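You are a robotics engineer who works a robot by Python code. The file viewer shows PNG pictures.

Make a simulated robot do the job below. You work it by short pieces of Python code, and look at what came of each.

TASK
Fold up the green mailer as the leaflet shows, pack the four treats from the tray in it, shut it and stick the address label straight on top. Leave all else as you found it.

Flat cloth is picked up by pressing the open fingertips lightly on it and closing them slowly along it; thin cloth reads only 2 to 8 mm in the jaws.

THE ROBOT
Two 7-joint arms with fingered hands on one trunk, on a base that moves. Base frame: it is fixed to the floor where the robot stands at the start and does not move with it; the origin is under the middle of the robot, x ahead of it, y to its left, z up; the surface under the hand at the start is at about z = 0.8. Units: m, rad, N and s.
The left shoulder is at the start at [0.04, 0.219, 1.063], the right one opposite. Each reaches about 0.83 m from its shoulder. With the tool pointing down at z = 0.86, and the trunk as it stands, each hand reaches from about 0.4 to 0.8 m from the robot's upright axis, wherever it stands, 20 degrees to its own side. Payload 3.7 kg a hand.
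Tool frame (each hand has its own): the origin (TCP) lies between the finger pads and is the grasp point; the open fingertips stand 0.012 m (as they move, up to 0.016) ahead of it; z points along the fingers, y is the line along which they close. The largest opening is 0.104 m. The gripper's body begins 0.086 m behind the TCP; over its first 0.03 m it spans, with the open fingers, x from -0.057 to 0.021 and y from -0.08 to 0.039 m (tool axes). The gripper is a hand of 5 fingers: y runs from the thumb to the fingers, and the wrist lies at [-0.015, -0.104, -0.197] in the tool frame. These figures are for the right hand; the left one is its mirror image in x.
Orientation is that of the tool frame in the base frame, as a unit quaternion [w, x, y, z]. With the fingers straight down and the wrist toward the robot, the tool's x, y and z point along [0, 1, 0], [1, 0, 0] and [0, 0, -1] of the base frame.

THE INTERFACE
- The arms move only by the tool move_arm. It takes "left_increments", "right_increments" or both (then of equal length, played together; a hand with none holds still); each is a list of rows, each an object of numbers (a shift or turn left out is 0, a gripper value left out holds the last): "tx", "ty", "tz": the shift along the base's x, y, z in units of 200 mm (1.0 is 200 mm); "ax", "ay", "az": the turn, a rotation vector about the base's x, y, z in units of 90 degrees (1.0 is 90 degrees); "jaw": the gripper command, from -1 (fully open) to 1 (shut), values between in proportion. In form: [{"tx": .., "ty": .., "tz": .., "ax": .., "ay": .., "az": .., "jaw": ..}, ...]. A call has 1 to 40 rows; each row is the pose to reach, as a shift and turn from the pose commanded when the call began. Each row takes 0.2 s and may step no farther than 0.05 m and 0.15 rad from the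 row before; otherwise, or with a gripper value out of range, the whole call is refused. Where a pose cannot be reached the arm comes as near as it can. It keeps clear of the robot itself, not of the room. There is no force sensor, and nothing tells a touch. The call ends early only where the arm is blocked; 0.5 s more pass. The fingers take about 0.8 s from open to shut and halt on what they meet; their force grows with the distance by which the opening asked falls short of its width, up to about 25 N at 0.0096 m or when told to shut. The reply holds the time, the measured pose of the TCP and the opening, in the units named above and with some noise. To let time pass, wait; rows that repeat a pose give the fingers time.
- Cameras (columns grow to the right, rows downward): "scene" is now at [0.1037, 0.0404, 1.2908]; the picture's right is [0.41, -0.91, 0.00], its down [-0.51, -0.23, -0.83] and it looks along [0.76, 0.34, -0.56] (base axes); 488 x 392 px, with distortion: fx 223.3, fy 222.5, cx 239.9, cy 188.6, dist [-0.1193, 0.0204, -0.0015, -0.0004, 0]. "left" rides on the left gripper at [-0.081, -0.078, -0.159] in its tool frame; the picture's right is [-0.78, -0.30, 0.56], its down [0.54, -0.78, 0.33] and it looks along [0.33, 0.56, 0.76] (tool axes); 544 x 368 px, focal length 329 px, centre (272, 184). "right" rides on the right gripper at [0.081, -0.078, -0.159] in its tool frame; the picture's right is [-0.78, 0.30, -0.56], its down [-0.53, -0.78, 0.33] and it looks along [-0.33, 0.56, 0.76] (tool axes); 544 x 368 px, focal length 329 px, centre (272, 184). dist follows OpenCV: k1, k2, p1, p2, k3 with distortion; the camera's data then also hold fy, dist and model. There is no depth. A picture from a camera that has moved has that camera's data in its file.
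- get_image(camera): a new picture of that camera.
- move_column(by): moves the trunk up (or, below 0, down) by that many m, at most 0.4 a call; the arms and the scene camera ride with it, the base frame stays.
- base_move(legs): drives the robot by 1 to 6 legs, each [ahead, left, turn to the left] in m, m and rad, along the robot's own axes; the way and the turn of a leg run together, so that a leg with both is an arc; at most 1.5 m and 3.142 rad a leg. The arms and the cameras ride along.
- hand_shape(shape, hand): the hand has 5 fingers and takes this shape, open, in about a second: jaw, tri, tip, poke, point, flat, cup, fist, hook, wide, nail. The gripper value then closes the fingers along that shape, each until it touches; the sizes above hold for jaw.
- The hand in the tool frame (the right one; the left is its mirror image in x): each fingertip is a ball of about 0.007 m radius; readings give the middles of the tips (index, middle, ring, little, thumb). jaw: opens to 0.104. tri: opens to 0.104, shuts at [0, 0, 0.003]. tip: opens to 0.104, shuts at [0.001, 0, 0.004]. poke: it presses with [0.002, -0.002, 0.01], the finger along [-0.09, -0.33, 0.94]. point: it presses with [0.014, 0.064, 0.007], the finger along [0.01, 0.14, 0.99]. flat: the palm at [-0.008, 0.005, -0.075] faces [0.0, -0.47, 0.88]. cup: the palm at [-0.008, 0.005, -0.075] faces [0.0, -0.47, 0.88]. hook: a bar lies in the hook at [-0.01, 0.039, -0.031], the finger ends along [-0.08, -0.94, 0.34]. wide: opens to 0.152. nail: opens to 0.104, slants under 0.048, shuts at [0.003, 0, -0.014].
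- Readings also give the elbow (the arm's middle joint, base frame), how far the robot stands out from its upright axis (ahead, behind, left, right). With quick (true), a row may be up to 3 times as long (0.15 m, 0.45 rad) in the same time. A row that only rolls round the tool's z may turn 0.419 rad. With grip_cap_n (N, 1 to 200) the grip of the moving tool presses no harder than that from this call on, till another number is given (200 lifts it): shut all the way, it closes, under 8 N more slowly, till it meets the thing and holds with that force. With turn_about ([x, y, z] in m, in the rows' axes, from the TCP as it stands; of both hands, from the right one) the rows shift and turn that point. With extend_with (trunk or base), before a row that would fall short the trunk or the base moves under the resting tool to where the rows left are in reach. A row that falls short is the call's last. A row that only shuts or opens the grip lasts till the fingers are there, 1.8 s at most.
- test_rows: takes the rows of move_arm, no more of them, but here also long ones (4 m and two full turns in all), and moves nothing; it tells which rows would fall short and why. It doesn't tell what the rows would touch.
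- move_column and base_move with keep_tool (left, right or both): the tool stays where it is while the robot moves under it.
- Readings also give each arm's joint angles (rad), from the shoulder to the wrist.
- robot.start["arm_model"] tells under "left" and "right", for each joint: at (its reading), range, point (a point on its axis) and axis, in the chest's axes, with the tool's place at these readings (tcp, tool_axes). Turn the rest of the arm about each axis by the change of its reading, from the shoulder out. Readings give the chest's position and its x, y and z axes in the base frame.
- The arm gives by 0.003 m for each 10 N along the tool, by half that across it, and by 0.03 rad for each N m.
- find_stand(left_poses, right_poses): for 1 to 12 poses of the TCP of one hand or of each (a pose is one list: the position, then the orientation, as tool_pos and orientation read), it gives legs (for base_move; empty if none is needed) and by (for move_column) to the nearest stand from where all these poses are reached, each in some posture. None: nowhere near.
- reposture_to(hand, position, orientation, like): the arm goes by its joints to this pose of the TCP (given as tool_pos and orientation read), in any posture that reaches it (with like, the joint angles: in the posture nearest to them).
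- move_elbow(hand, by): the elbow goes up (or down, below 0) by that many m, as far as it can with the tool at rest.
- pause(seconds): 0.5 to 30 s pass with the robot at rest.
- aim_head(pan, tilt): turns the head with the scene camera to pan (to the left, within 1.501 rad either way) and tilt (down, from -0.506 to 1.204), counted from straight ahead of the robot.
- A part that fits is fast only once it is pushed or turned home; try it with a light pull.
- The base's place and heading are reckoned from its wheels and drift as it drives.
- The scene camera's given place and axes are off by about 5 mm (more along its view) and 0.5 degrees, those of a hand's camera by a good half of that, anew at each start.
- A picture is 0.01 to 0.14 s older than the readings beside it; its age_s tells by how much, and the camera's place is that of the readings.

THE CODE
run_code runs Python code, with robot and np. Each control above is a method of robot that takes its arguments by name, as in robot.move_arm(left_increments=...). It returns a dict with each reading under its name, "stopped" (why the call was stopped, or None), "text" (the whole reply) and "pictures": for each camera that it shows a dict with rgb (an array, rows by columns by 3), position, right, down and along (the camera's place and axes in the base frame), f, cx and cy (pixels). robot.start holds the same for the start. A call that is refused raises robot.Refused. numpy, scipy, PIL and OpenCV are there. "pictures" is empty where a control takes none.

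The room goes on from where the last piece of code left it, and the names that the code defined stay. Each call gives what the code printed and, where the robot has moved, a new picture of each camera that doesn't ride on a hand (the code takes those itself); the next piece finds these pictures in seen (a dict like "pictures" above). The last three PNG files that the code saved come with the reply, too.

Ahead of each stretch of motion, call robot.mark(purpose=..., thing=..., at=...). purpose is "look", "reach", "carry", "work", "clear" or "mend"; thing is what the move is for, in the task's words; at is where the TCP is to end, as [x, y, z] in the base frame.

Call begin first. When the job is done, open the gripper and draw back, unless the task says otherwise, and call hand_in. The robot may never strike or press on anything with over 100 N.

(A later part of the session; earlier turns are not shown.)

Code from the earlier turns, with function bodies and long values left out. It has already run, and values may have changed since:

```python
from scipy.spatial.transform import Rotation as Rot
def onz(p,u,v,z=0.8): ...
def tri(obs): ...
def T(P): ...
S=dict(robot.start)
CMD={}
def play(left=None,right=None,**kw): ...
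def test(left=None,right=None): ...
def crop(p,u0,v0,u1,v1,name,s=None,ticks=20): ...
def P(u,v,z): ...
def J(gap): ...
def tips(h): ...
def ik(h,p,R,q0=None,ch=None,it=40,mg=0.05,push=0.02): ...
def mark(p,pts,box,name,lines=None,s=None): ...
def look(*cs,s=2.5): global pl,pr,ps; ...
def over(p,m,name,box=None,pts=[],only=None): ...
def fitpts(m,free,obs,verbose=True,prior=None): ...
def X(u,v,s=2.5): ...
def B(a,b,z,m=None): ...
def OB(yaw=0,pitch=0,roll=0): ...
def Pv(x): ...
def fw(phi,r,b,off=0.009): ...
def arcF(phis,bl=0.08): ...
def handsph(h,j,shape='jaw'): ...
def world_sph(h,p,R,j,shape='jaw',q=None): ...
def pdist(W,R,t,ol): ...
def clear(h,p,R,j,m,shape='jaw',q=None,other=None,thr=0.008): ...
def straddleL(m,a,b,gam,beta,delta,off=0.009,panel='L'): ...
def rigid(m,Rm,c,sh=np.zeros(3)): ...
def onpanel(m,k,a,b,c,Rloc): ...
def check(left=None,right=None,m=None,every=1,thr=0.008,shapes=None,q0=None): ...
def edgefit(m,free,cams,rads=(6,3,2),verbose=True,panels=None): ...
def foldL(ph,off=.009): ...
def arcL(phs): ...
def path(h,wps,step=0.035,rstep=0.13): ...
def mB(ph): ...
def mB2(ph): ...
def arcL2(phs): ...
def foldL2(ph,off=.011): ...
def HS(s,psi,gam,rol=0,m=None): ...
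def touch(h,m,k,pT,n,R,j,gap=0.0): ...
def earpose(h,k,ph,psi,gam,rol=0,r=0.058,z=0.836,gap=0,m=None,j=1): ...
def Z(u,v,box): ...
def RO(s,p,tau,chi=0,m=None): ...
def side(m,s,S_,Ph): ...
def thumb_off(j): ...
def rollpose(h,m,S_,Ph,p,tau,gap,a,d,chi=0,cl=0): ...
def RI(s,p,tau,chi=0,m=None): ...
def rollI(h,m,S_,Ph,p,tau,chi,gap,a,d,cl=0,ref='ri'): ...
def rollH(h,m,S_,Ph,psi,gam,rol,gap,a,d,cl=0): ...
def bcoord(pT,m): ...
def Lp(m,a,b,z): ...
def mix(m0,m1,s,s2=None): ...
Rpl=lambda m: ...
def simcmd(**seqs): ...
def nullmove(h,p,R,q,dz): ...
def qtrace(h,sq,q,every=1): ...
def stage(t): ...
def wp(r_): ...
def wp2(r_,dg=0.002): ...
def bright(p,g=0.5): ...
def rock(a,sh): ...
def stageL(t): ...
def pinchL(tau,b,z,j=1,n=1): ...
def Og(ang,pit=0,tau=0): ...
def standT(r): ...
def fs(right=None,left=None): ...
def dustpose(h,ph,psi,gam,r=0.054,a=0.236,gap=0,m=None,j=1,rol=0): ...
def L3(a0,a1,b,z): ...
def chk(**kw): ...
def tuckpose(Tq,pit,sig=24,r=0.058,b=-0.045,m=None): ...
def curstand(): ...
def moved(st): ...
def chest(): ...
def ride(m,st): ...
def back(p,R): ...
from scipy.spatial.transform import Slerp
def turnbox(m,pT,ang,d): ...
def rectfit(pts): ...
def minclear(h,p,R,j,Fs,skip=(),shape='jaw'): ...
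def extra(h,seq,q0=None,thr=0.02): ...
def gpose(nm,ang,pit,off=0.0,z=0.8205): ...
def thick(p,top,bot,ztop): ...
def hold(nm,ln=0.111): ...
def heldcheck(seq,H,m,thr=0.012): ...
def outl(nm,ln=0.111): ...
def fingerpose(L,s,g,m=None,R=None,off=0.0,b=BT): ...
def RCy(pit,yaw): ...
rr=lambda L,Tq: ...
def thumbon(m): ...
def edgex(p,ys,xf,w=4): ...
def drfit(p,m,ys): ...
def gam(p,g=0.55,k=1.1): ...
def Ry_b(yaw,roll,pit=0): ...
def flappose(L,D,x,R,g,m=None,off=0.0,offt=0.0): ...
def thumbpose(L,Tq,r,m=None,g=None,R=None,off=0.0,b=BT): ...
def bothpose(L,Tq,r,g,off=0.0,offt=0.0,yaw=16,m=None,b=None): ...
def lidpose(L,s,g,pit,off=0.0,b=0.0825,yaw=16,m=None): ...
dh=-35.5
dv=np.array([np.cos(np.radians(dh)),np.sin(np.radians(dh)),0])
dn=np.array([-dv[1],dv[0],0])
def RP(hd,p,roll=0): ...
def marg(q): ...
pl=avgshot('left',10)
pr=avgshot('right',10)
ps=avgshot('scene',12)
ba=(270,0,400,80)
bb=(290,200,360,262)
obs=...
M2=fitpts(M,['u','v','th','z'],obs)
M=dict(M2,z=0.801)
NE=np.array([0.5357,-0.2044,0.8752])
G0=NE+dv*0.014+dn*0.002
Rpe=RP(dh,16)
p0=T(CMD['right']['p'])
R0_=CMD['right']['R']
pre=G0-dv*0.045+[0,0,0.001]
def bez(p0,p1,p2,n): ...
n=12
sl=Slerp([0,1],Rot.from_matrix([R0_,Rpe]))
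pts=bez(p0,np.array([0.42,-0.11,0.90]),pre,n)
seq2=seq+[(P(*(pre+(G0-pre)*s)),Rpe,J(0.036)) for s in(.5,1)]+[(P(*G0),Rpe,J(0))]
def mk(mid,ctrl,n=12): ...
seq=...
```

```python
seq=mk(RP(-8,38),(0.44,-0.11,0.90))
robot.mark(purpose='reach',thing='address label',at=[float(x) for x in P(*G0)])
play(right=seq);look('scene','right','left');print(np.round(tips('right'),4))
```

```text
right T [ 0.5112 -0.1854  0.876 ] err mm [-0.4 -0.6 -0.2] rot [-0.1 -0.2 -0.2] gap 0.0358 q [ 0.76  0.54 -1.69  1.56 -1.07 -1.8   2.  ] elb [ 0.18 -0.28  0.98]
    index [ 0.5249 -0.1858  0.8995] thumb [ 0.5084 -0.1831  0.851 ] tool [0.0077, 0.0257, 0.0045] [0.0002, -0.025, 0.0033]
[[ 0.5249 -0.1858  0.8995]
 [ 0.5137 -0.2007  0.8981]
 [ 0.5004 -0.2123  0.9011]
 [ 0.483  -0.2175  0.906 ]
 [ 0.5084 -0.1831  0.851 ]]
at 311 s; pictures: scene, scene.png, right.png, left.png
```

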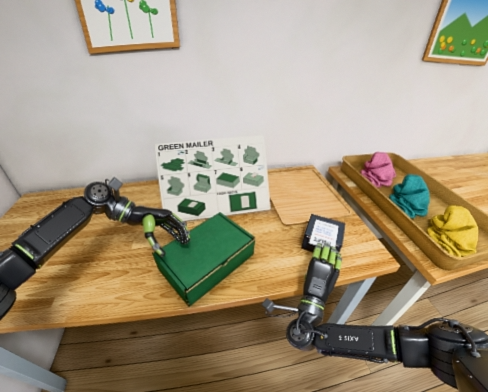

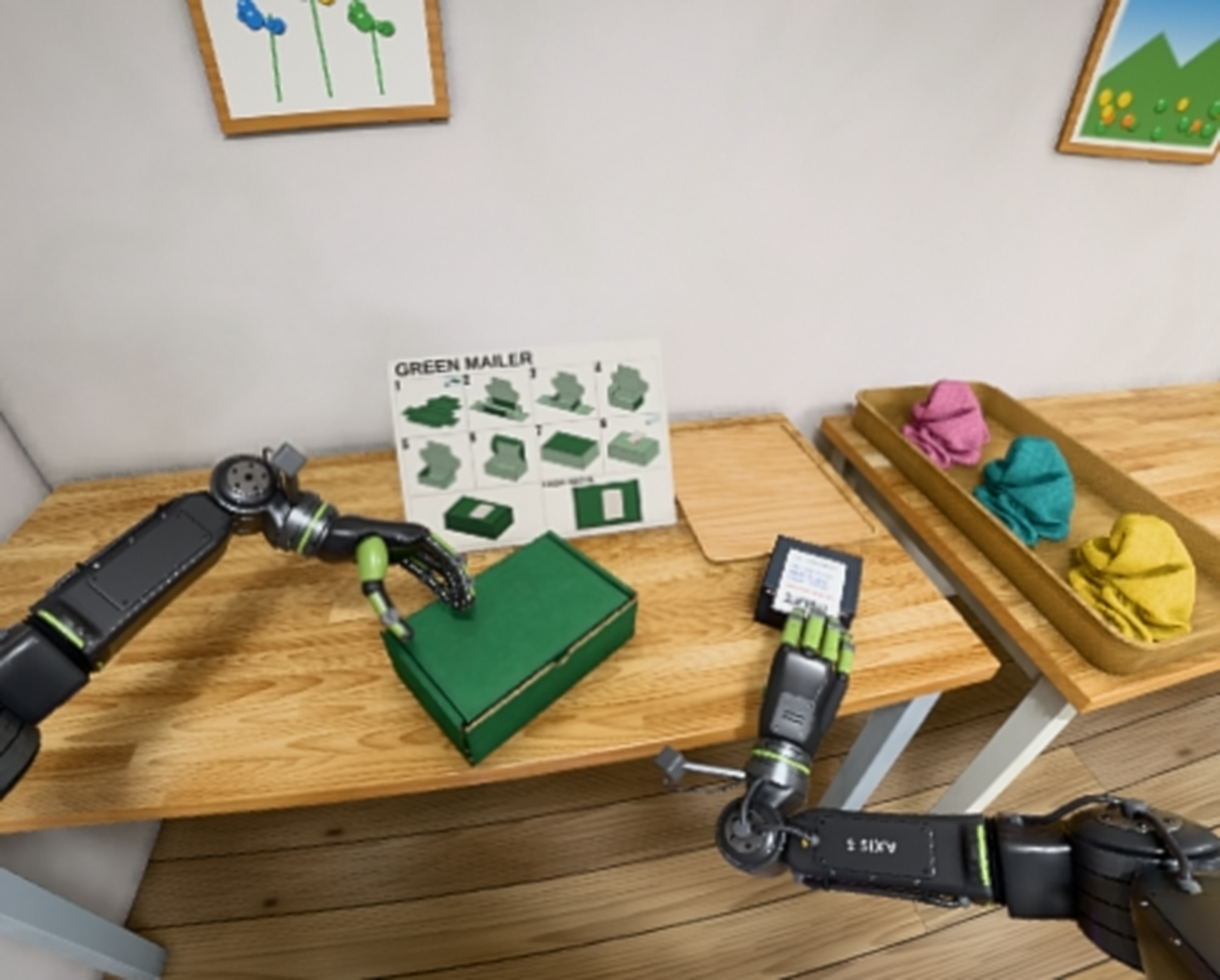

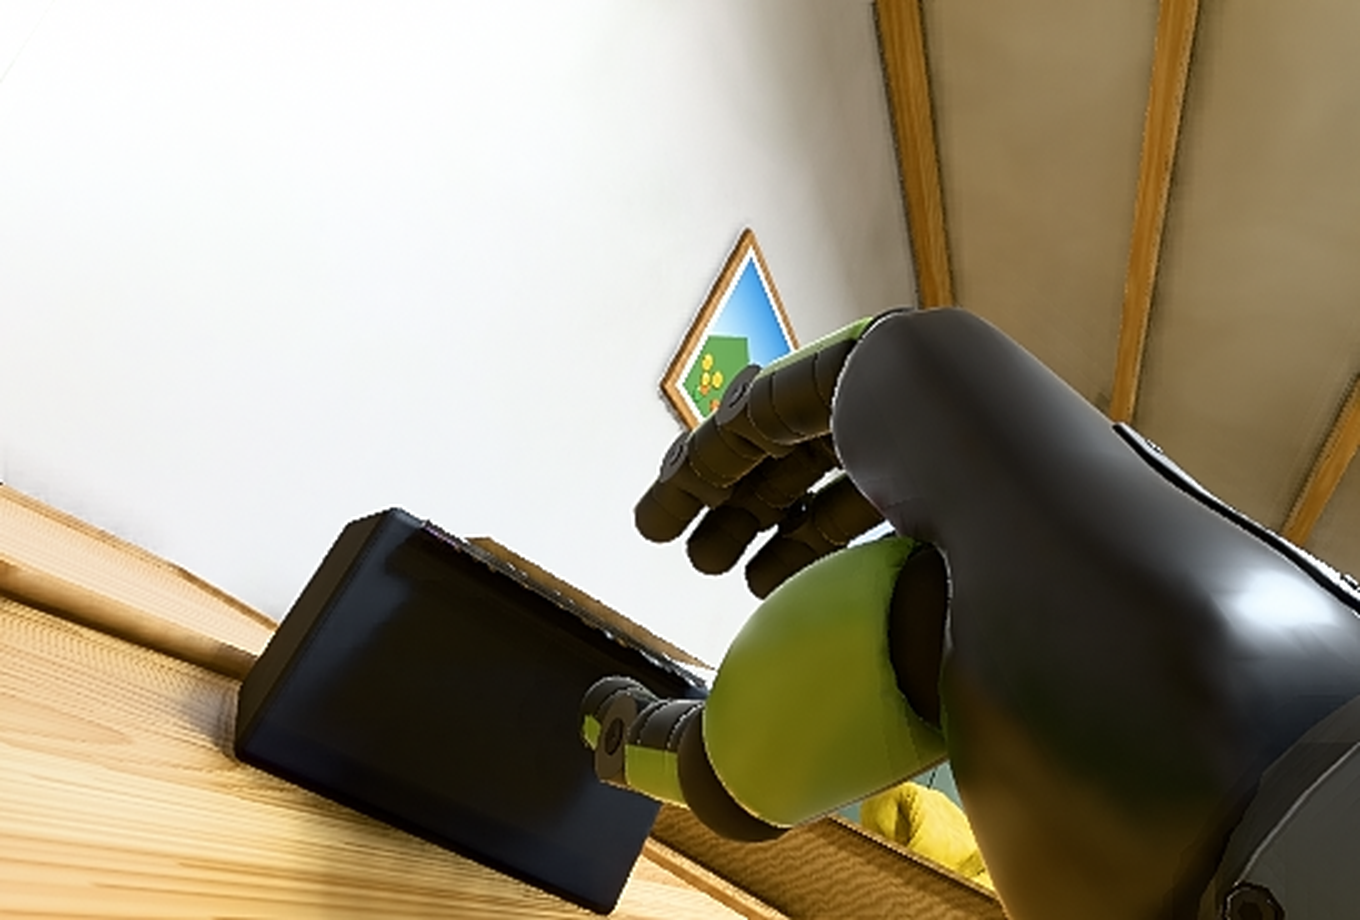

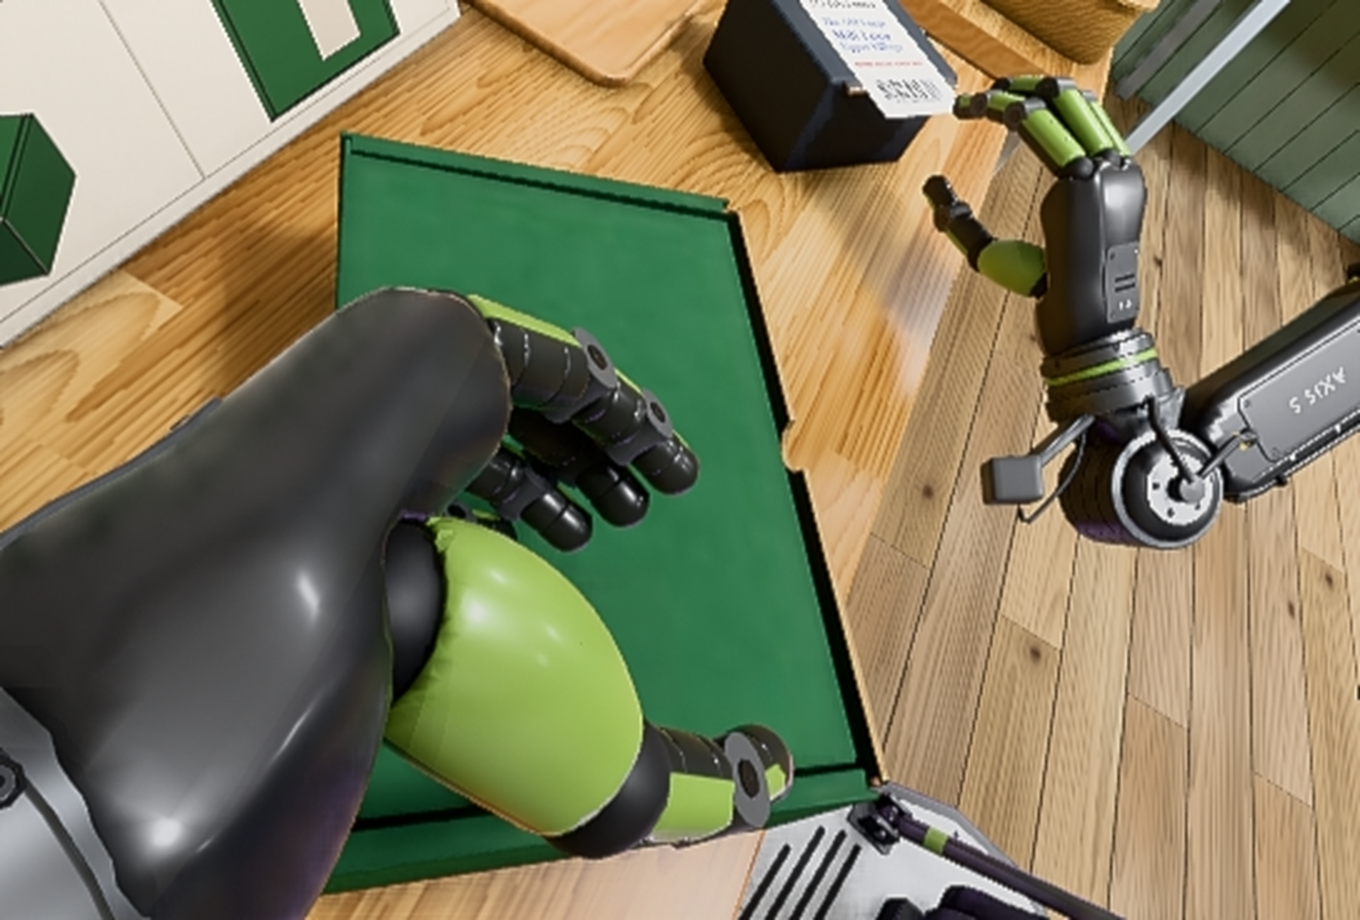

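```python
Xp,e=tri([(pl,*Z(908,515,ba)),(pr,*X(487,538))]);print(np.round(T(Xp),4),e)
Xp,e=tri([(pl,*Z(1274,483,ba)),(pr,*X(716,667))]);print(np.round(T(Xp),4),e)
LW,LL=0.078,0.118
def labq(NEc,d,n_):return [NEc+n_*LW/2,NEc-n_*LW/2,NEc-n_*LW/2+d*LL,NEc+n_*LW/2+d*LL]
q=labq(NE,dv,dn)
mark(gam(pr,0.6,1.0),[P(*x) for x in q]+[P(*G0)],(140,185,310,300),'a',[])
```

```text
[ 0.5578 -0.1734  0.8746] [array([ 0.2, -0.1]), array([-0.6,  0.2])]
[ 0.5139 -0.2341  0.8764] [array([-0.2,  0. ]), array([ 0.3, -0.1])]
at 311 s; pictures: a.png
```

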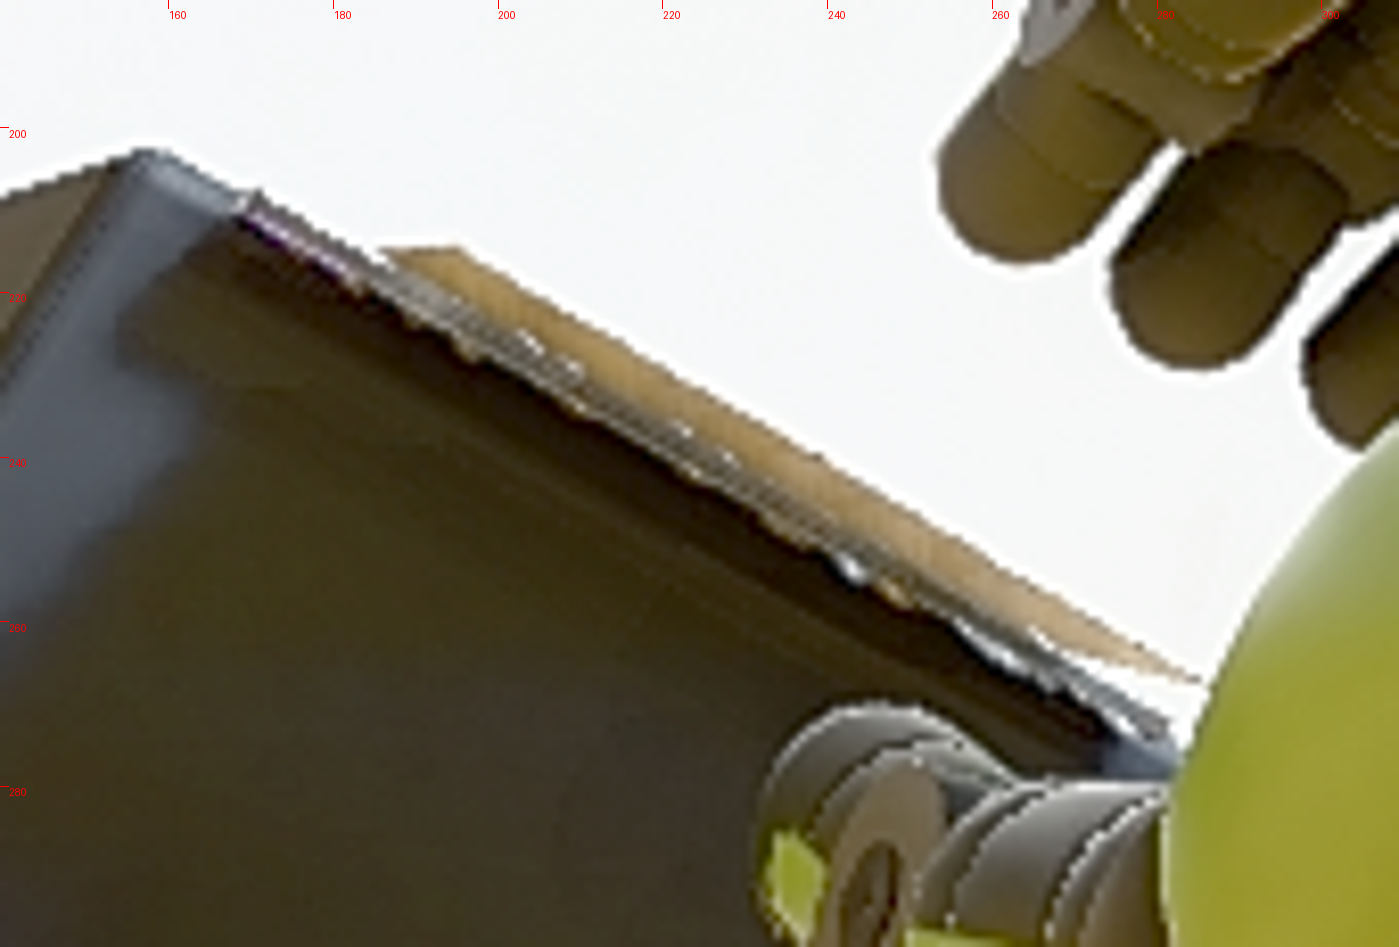

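```python
G0=np.array([0.5358,-0.2040,0.8765])+dv*0.014+dn*0.002
robot.mark(purpose='reach',thing='address label',at=[float(x) for x in P(*G0)])
seq=path('right',[dict(p=P(*(G0-dv*0.008)),j=J(0.028),n=2),dict(p=P(*G0),j=J(0.02),n=1),dict(j=J(0.010),n=1),dict(j=1.0,n=1)])
play(right=seq,grip_cap_n=10);look('right','left','scene');print(np.round(tips('right'),4));print(S['right_fingertips'])
crop(gam(pr,0.6,1.0),100,150,330,320,'right')
crop(gam(pl,0.7,1.0),270,0,440,115,'left',ticks=10)
```

```text
right T [ 0.5463 -0.2113  0.8758] err mm [-2.1 -0.8 -0.7] rot [-0.2 -0.1 -0. ] gap 0.0 q [ 0.8   0.53 -1.64  1.44 -1.03 -1.69  2.06] elb [ 0.19 -0.28  0.98]
    index [ 0.5532 -0.2088  0.8807] thumb [ 0.5476 -0.2121  0.8688] tool [0.0061, 0.0059, 0.0027] [0.0002, -0.0063, 0.0034]
[[ 0.5532 -0.2088  0.8807]
 [ 0.5443 -0.2231  0.8811]
 [ 0.5317 -0.2353  0.8802]
 [ 0.5129 -0.2401  0.8834]
 [ 0.5476 -0.2121  0.8688]]
[[0.0061, 0.0059, 0.0027], [-0.0107, 0.0065, 0.0036], [-0.028, 0.0048, 0.0008], [-0.0428, 0.0044, -0.0121], [0.0002, -0.0063, 0.0034]]
at 314 s; pictures: scene, scene.png, right.png, left.png
```

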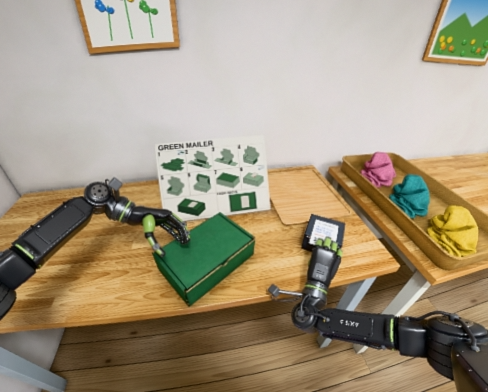

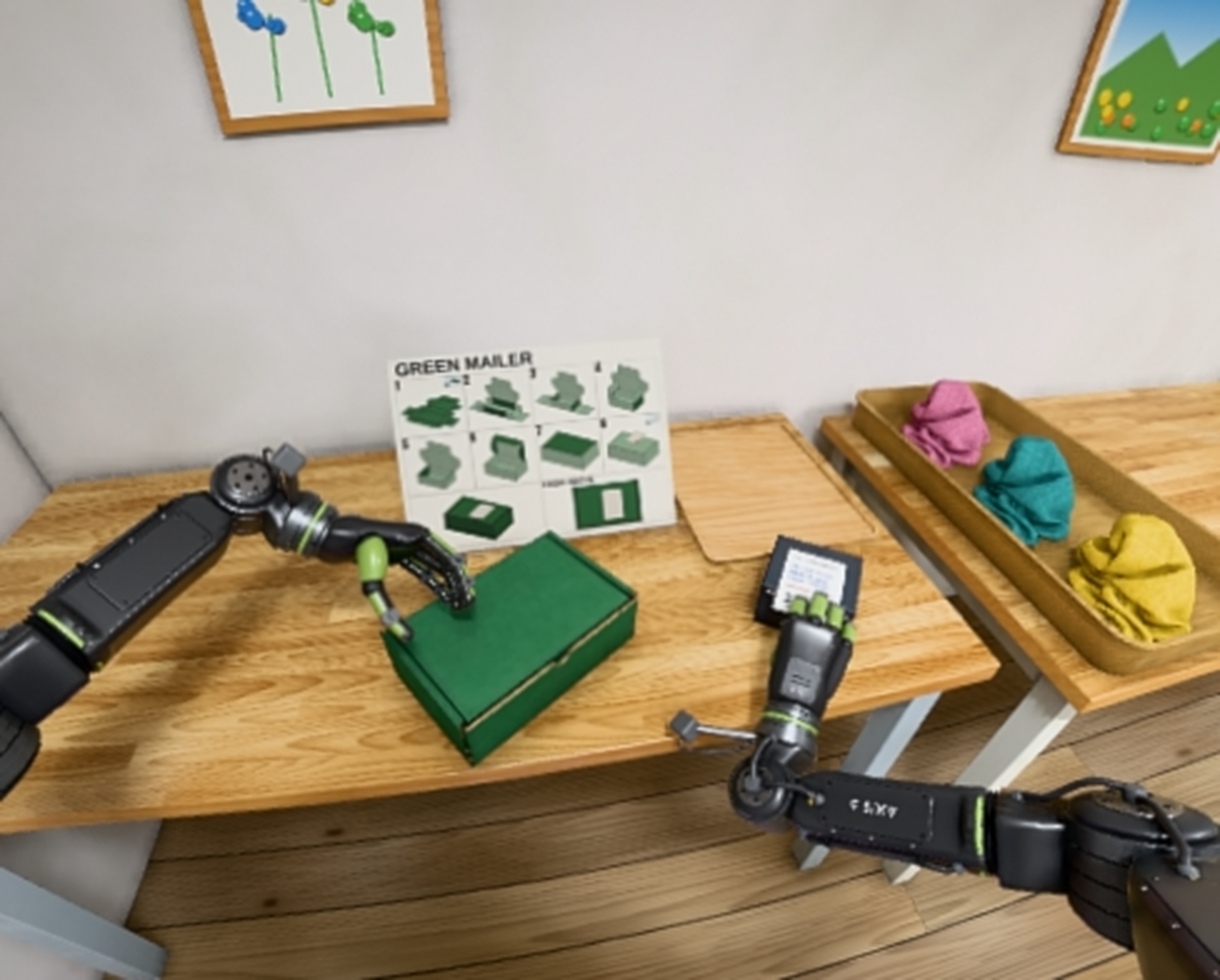

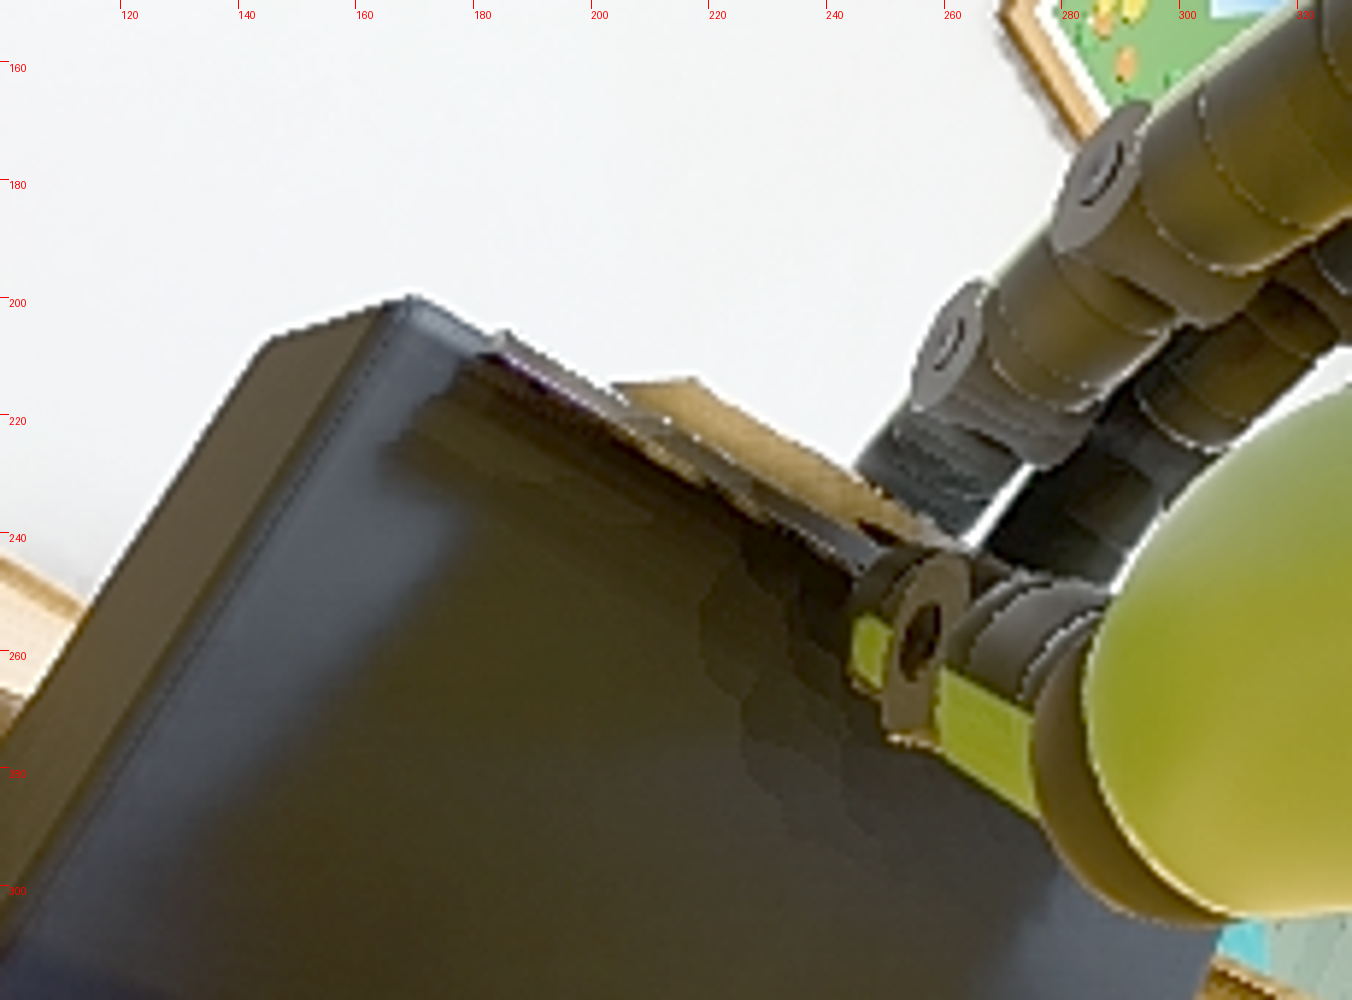

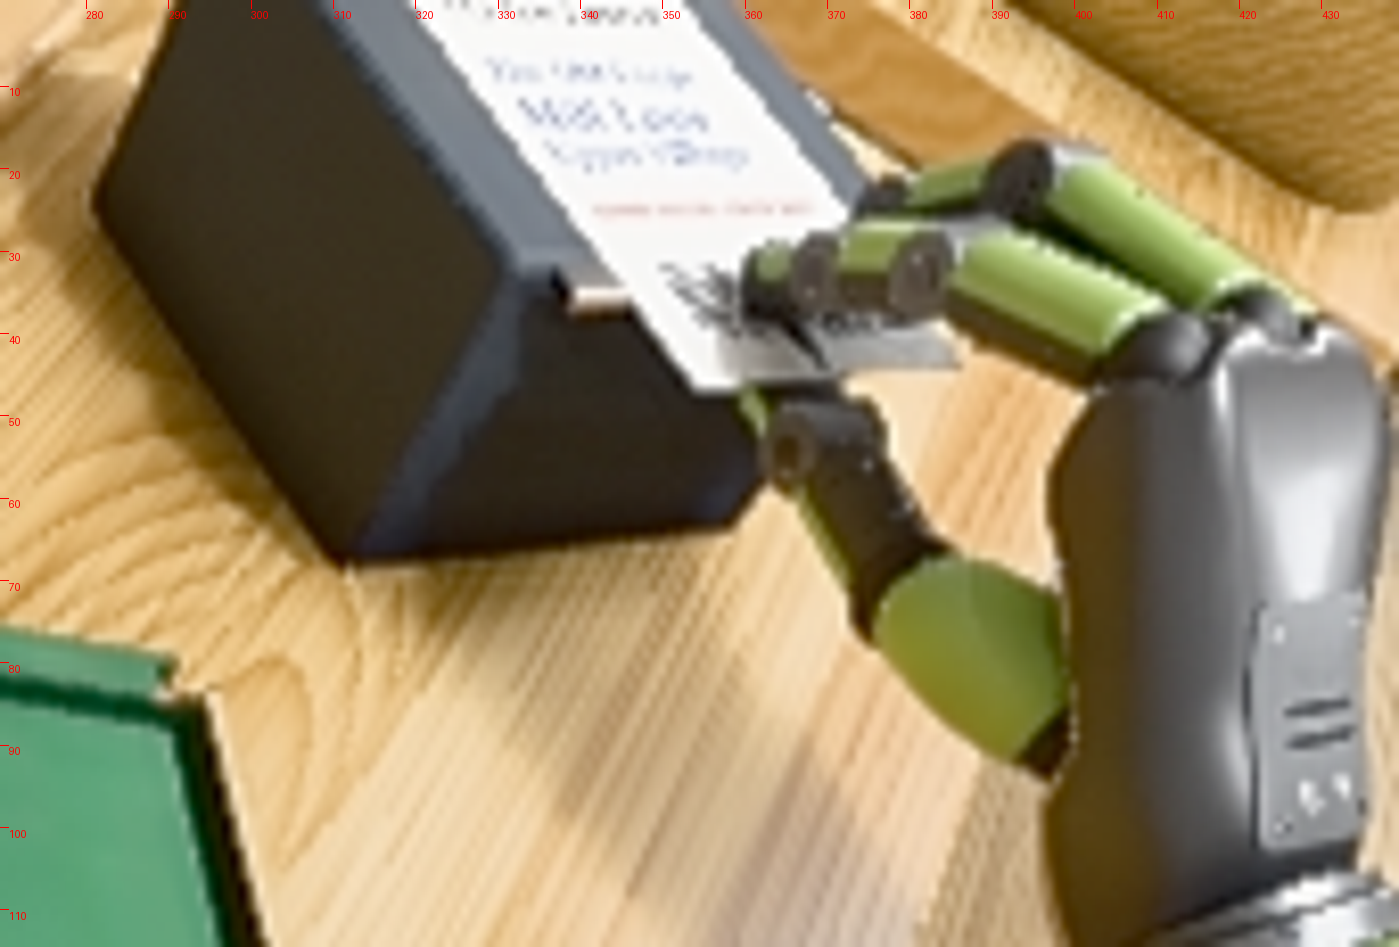

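```python
FE=G0+dv*0.104
def peelpose(a):
    r=np.radians(a);return P(*(FE-dv*0.104*np.cos(r)+[0,0,0.104*np.sin(r)])),RP(dh,16+a)
robot.mark(purpose='work',thing='address label',at=[float(x) for x in peelpose(10)[0]])
seq=[(*peelpose(a),1.0) for a in(2,4.5,7,10)]
play(right=seq);look('right','left','scene');print(S['right_fingertips'])
crop(gam(pr,0.6,1.0),60,130,330,330,'right')
crop(gam(pl,0.7,1.0),270,0,440,115,'left',ticks=10);crop(ps,280,190,370,270,'scene',ticks=10)
```

```text
right T [ 0.5485 -0.2112  0.8945] err mm [-1.1  0.3 -0.1] rot [-0.2 -0.3 -0. ] gap 0.0 q [ 0.84  0.61 -1.58  1.65 -0.86 -1.62  1.92] elb [ 0.18 -0.3   1.  ]
    index [ 0.5569 -0.2097  0.8968] thumb [ 0.5487 -0.2104  0.8885] tool [0.0061, 0.0047, 0.0044] [0.0007, -0.0055, 0.0023]
[[0.0061, 0.0047, 0.0044], [-0.0103, 0.0048, 0.0031], [-0.0276, 0.0029, -0.0001], [-0.0418, 0.0026, -0.0117], [0.0007, -0.0055, 0.0023]]
at 315 s; pictures: scene, right.png, left.png, scene.png
```

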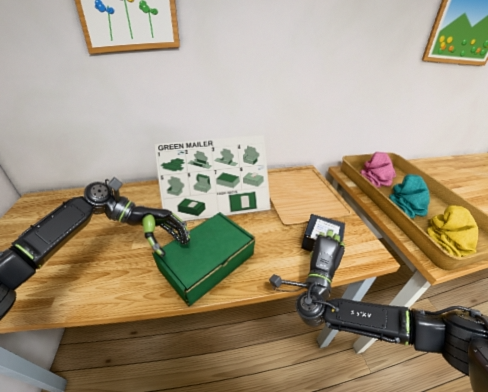

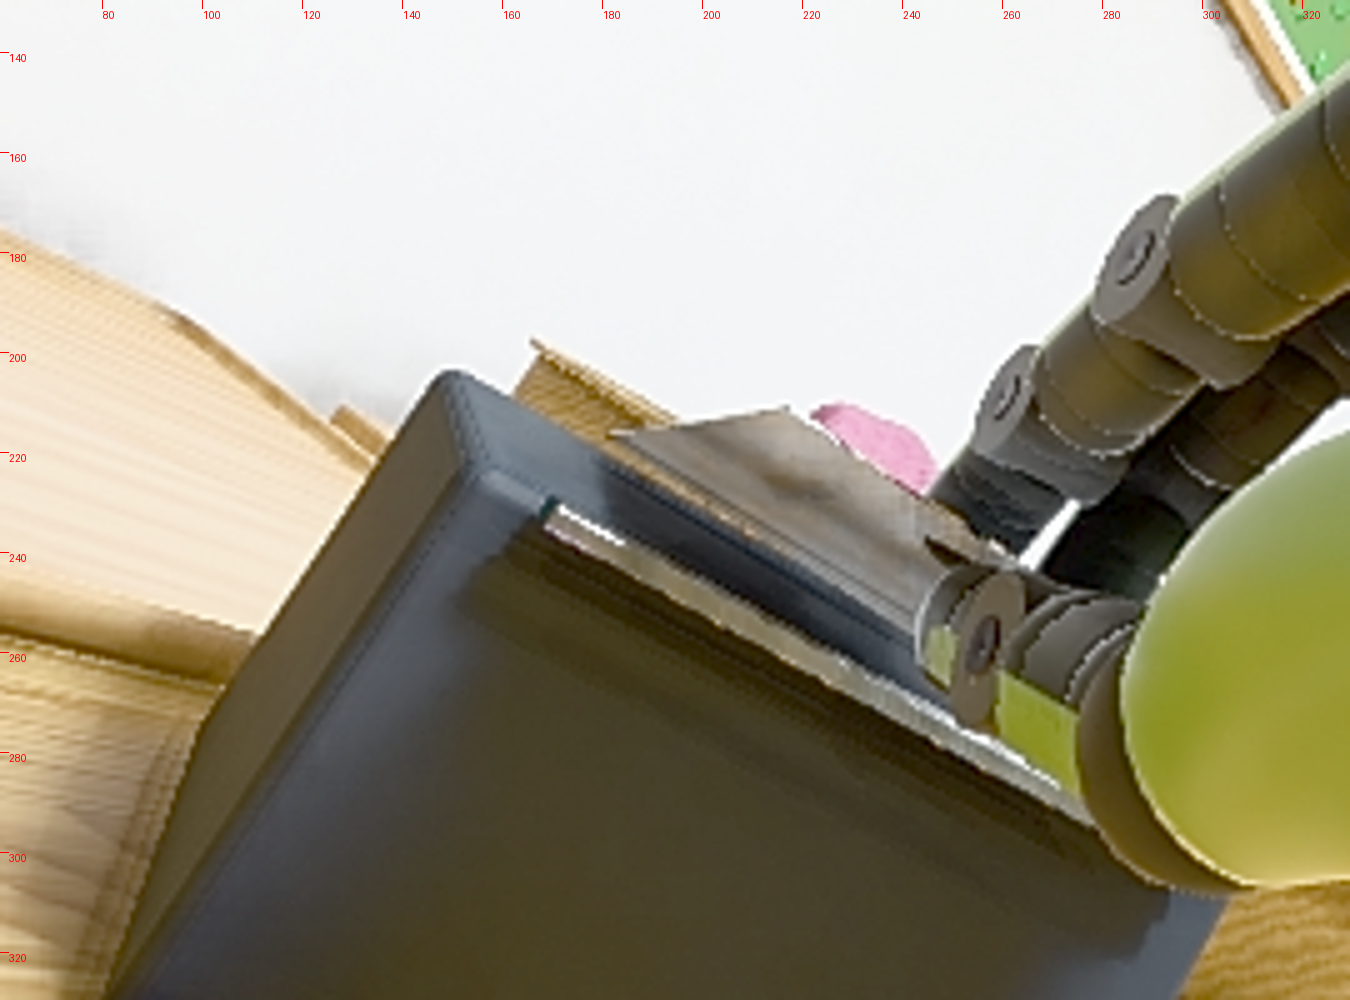

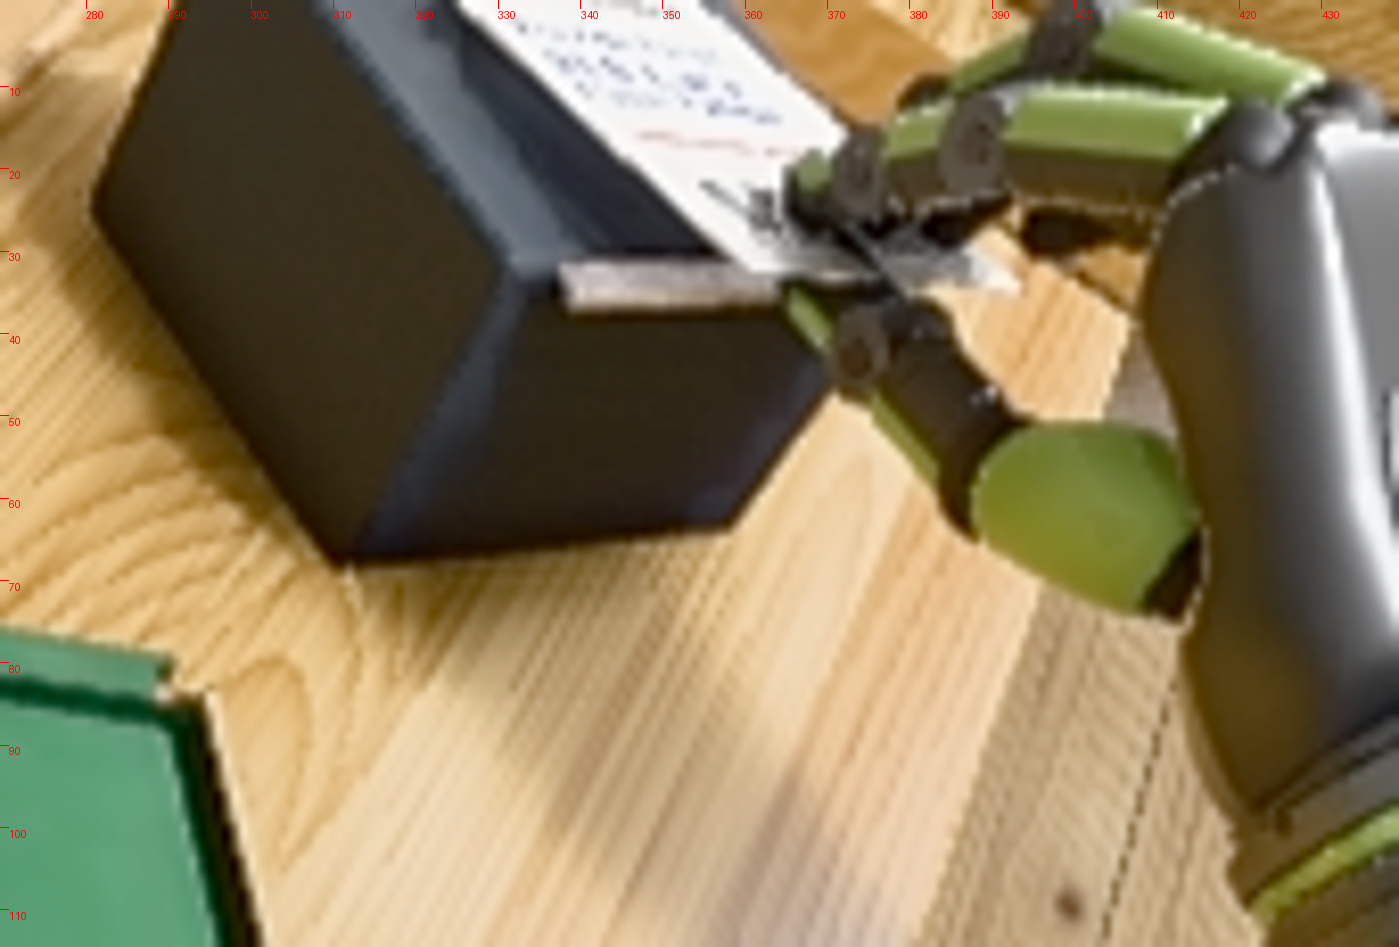

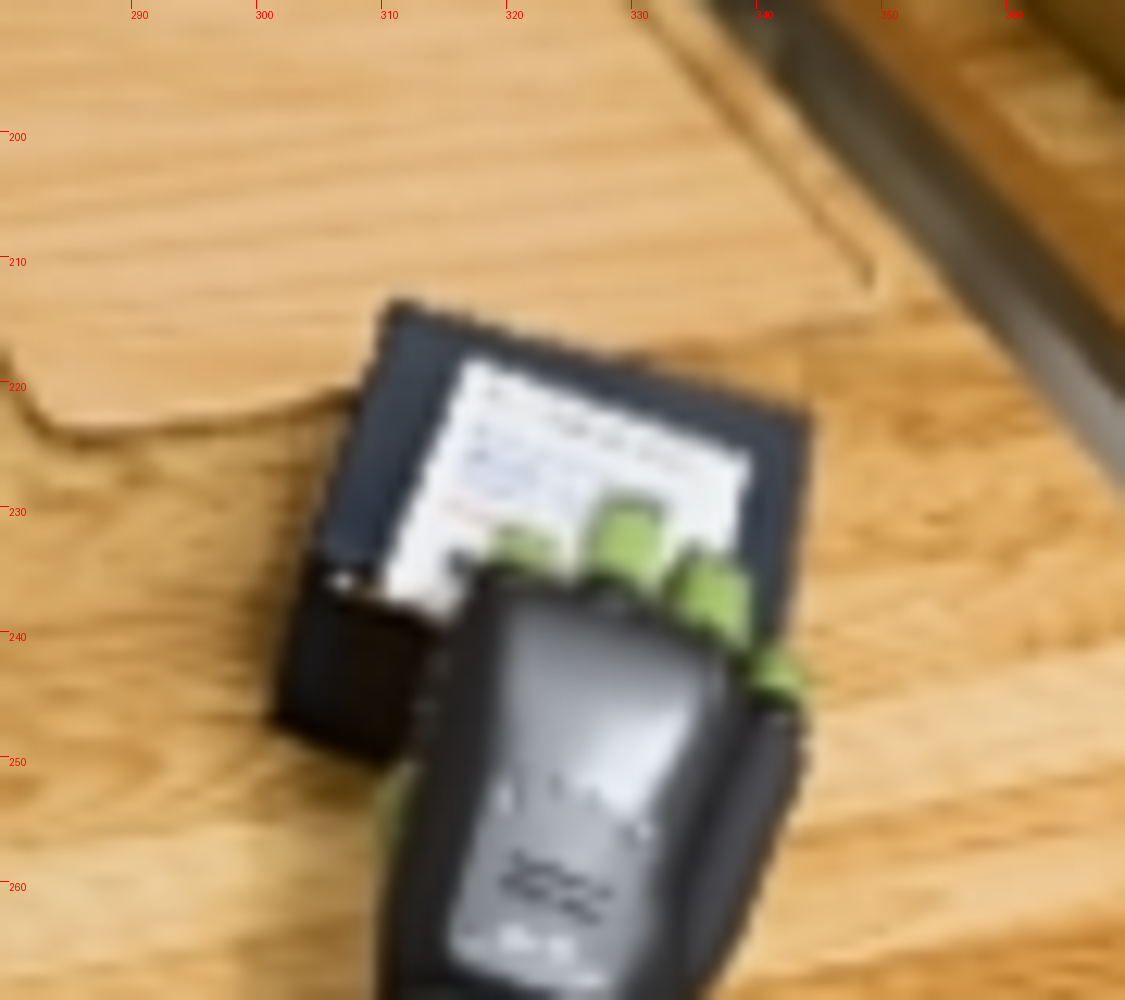

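```python
p1=T(CMD['right']['p'])+[0,0,0.05]-dv*0.008
robot.mark(purpose='carry',thing='address label',at=[float(x) for x in P(*p1)])
seq=path('right',[dict(p=P(*(T(CMD['right']['p'])+[0,0,0.016])),n=2),dict(p=P(*p1),n=2)])
play(right=seq);look('right','left','scene');print(S['right_fingertips'])
crop(gam(pr,0.6,1.0),60,130,330,330,'right')
crop(gam(pl,0.7,1.0),270,0,470,135,'left',ticks=10);crop(ps,280,180,380,270,'scene',ticks=10)
```

```text
right T [ 0.5417 -0.2066  0.9439] err mm [-1.5  0.2 -0.7] rot [-0.2 -0.3 -0. ] gap 0.0 q [ 0.89  0.66 -1.55  1.82 -0.81 -1.66  1.8 ] elb [ 0.18 -0.31  1.02]
    index [ 0.5499 -0.2057  0.9475] thumb [ 0.5418 -0.2059  0.9379] tool [0.0056, 0.0059, 0.004] [0.0007, -0.0055, 0.0023]
[[0.0056, 0.0059, 0.004], [-0.0114, 0.0045, 0.0048], [-0.0276, 0.0029, -0.0001], [-0.0418, 0.0026, -0.0117], [0.0007, -0.0055, 0.0023]]
at 316 s; pictures: scene, right.png, left.png, scene.png
```

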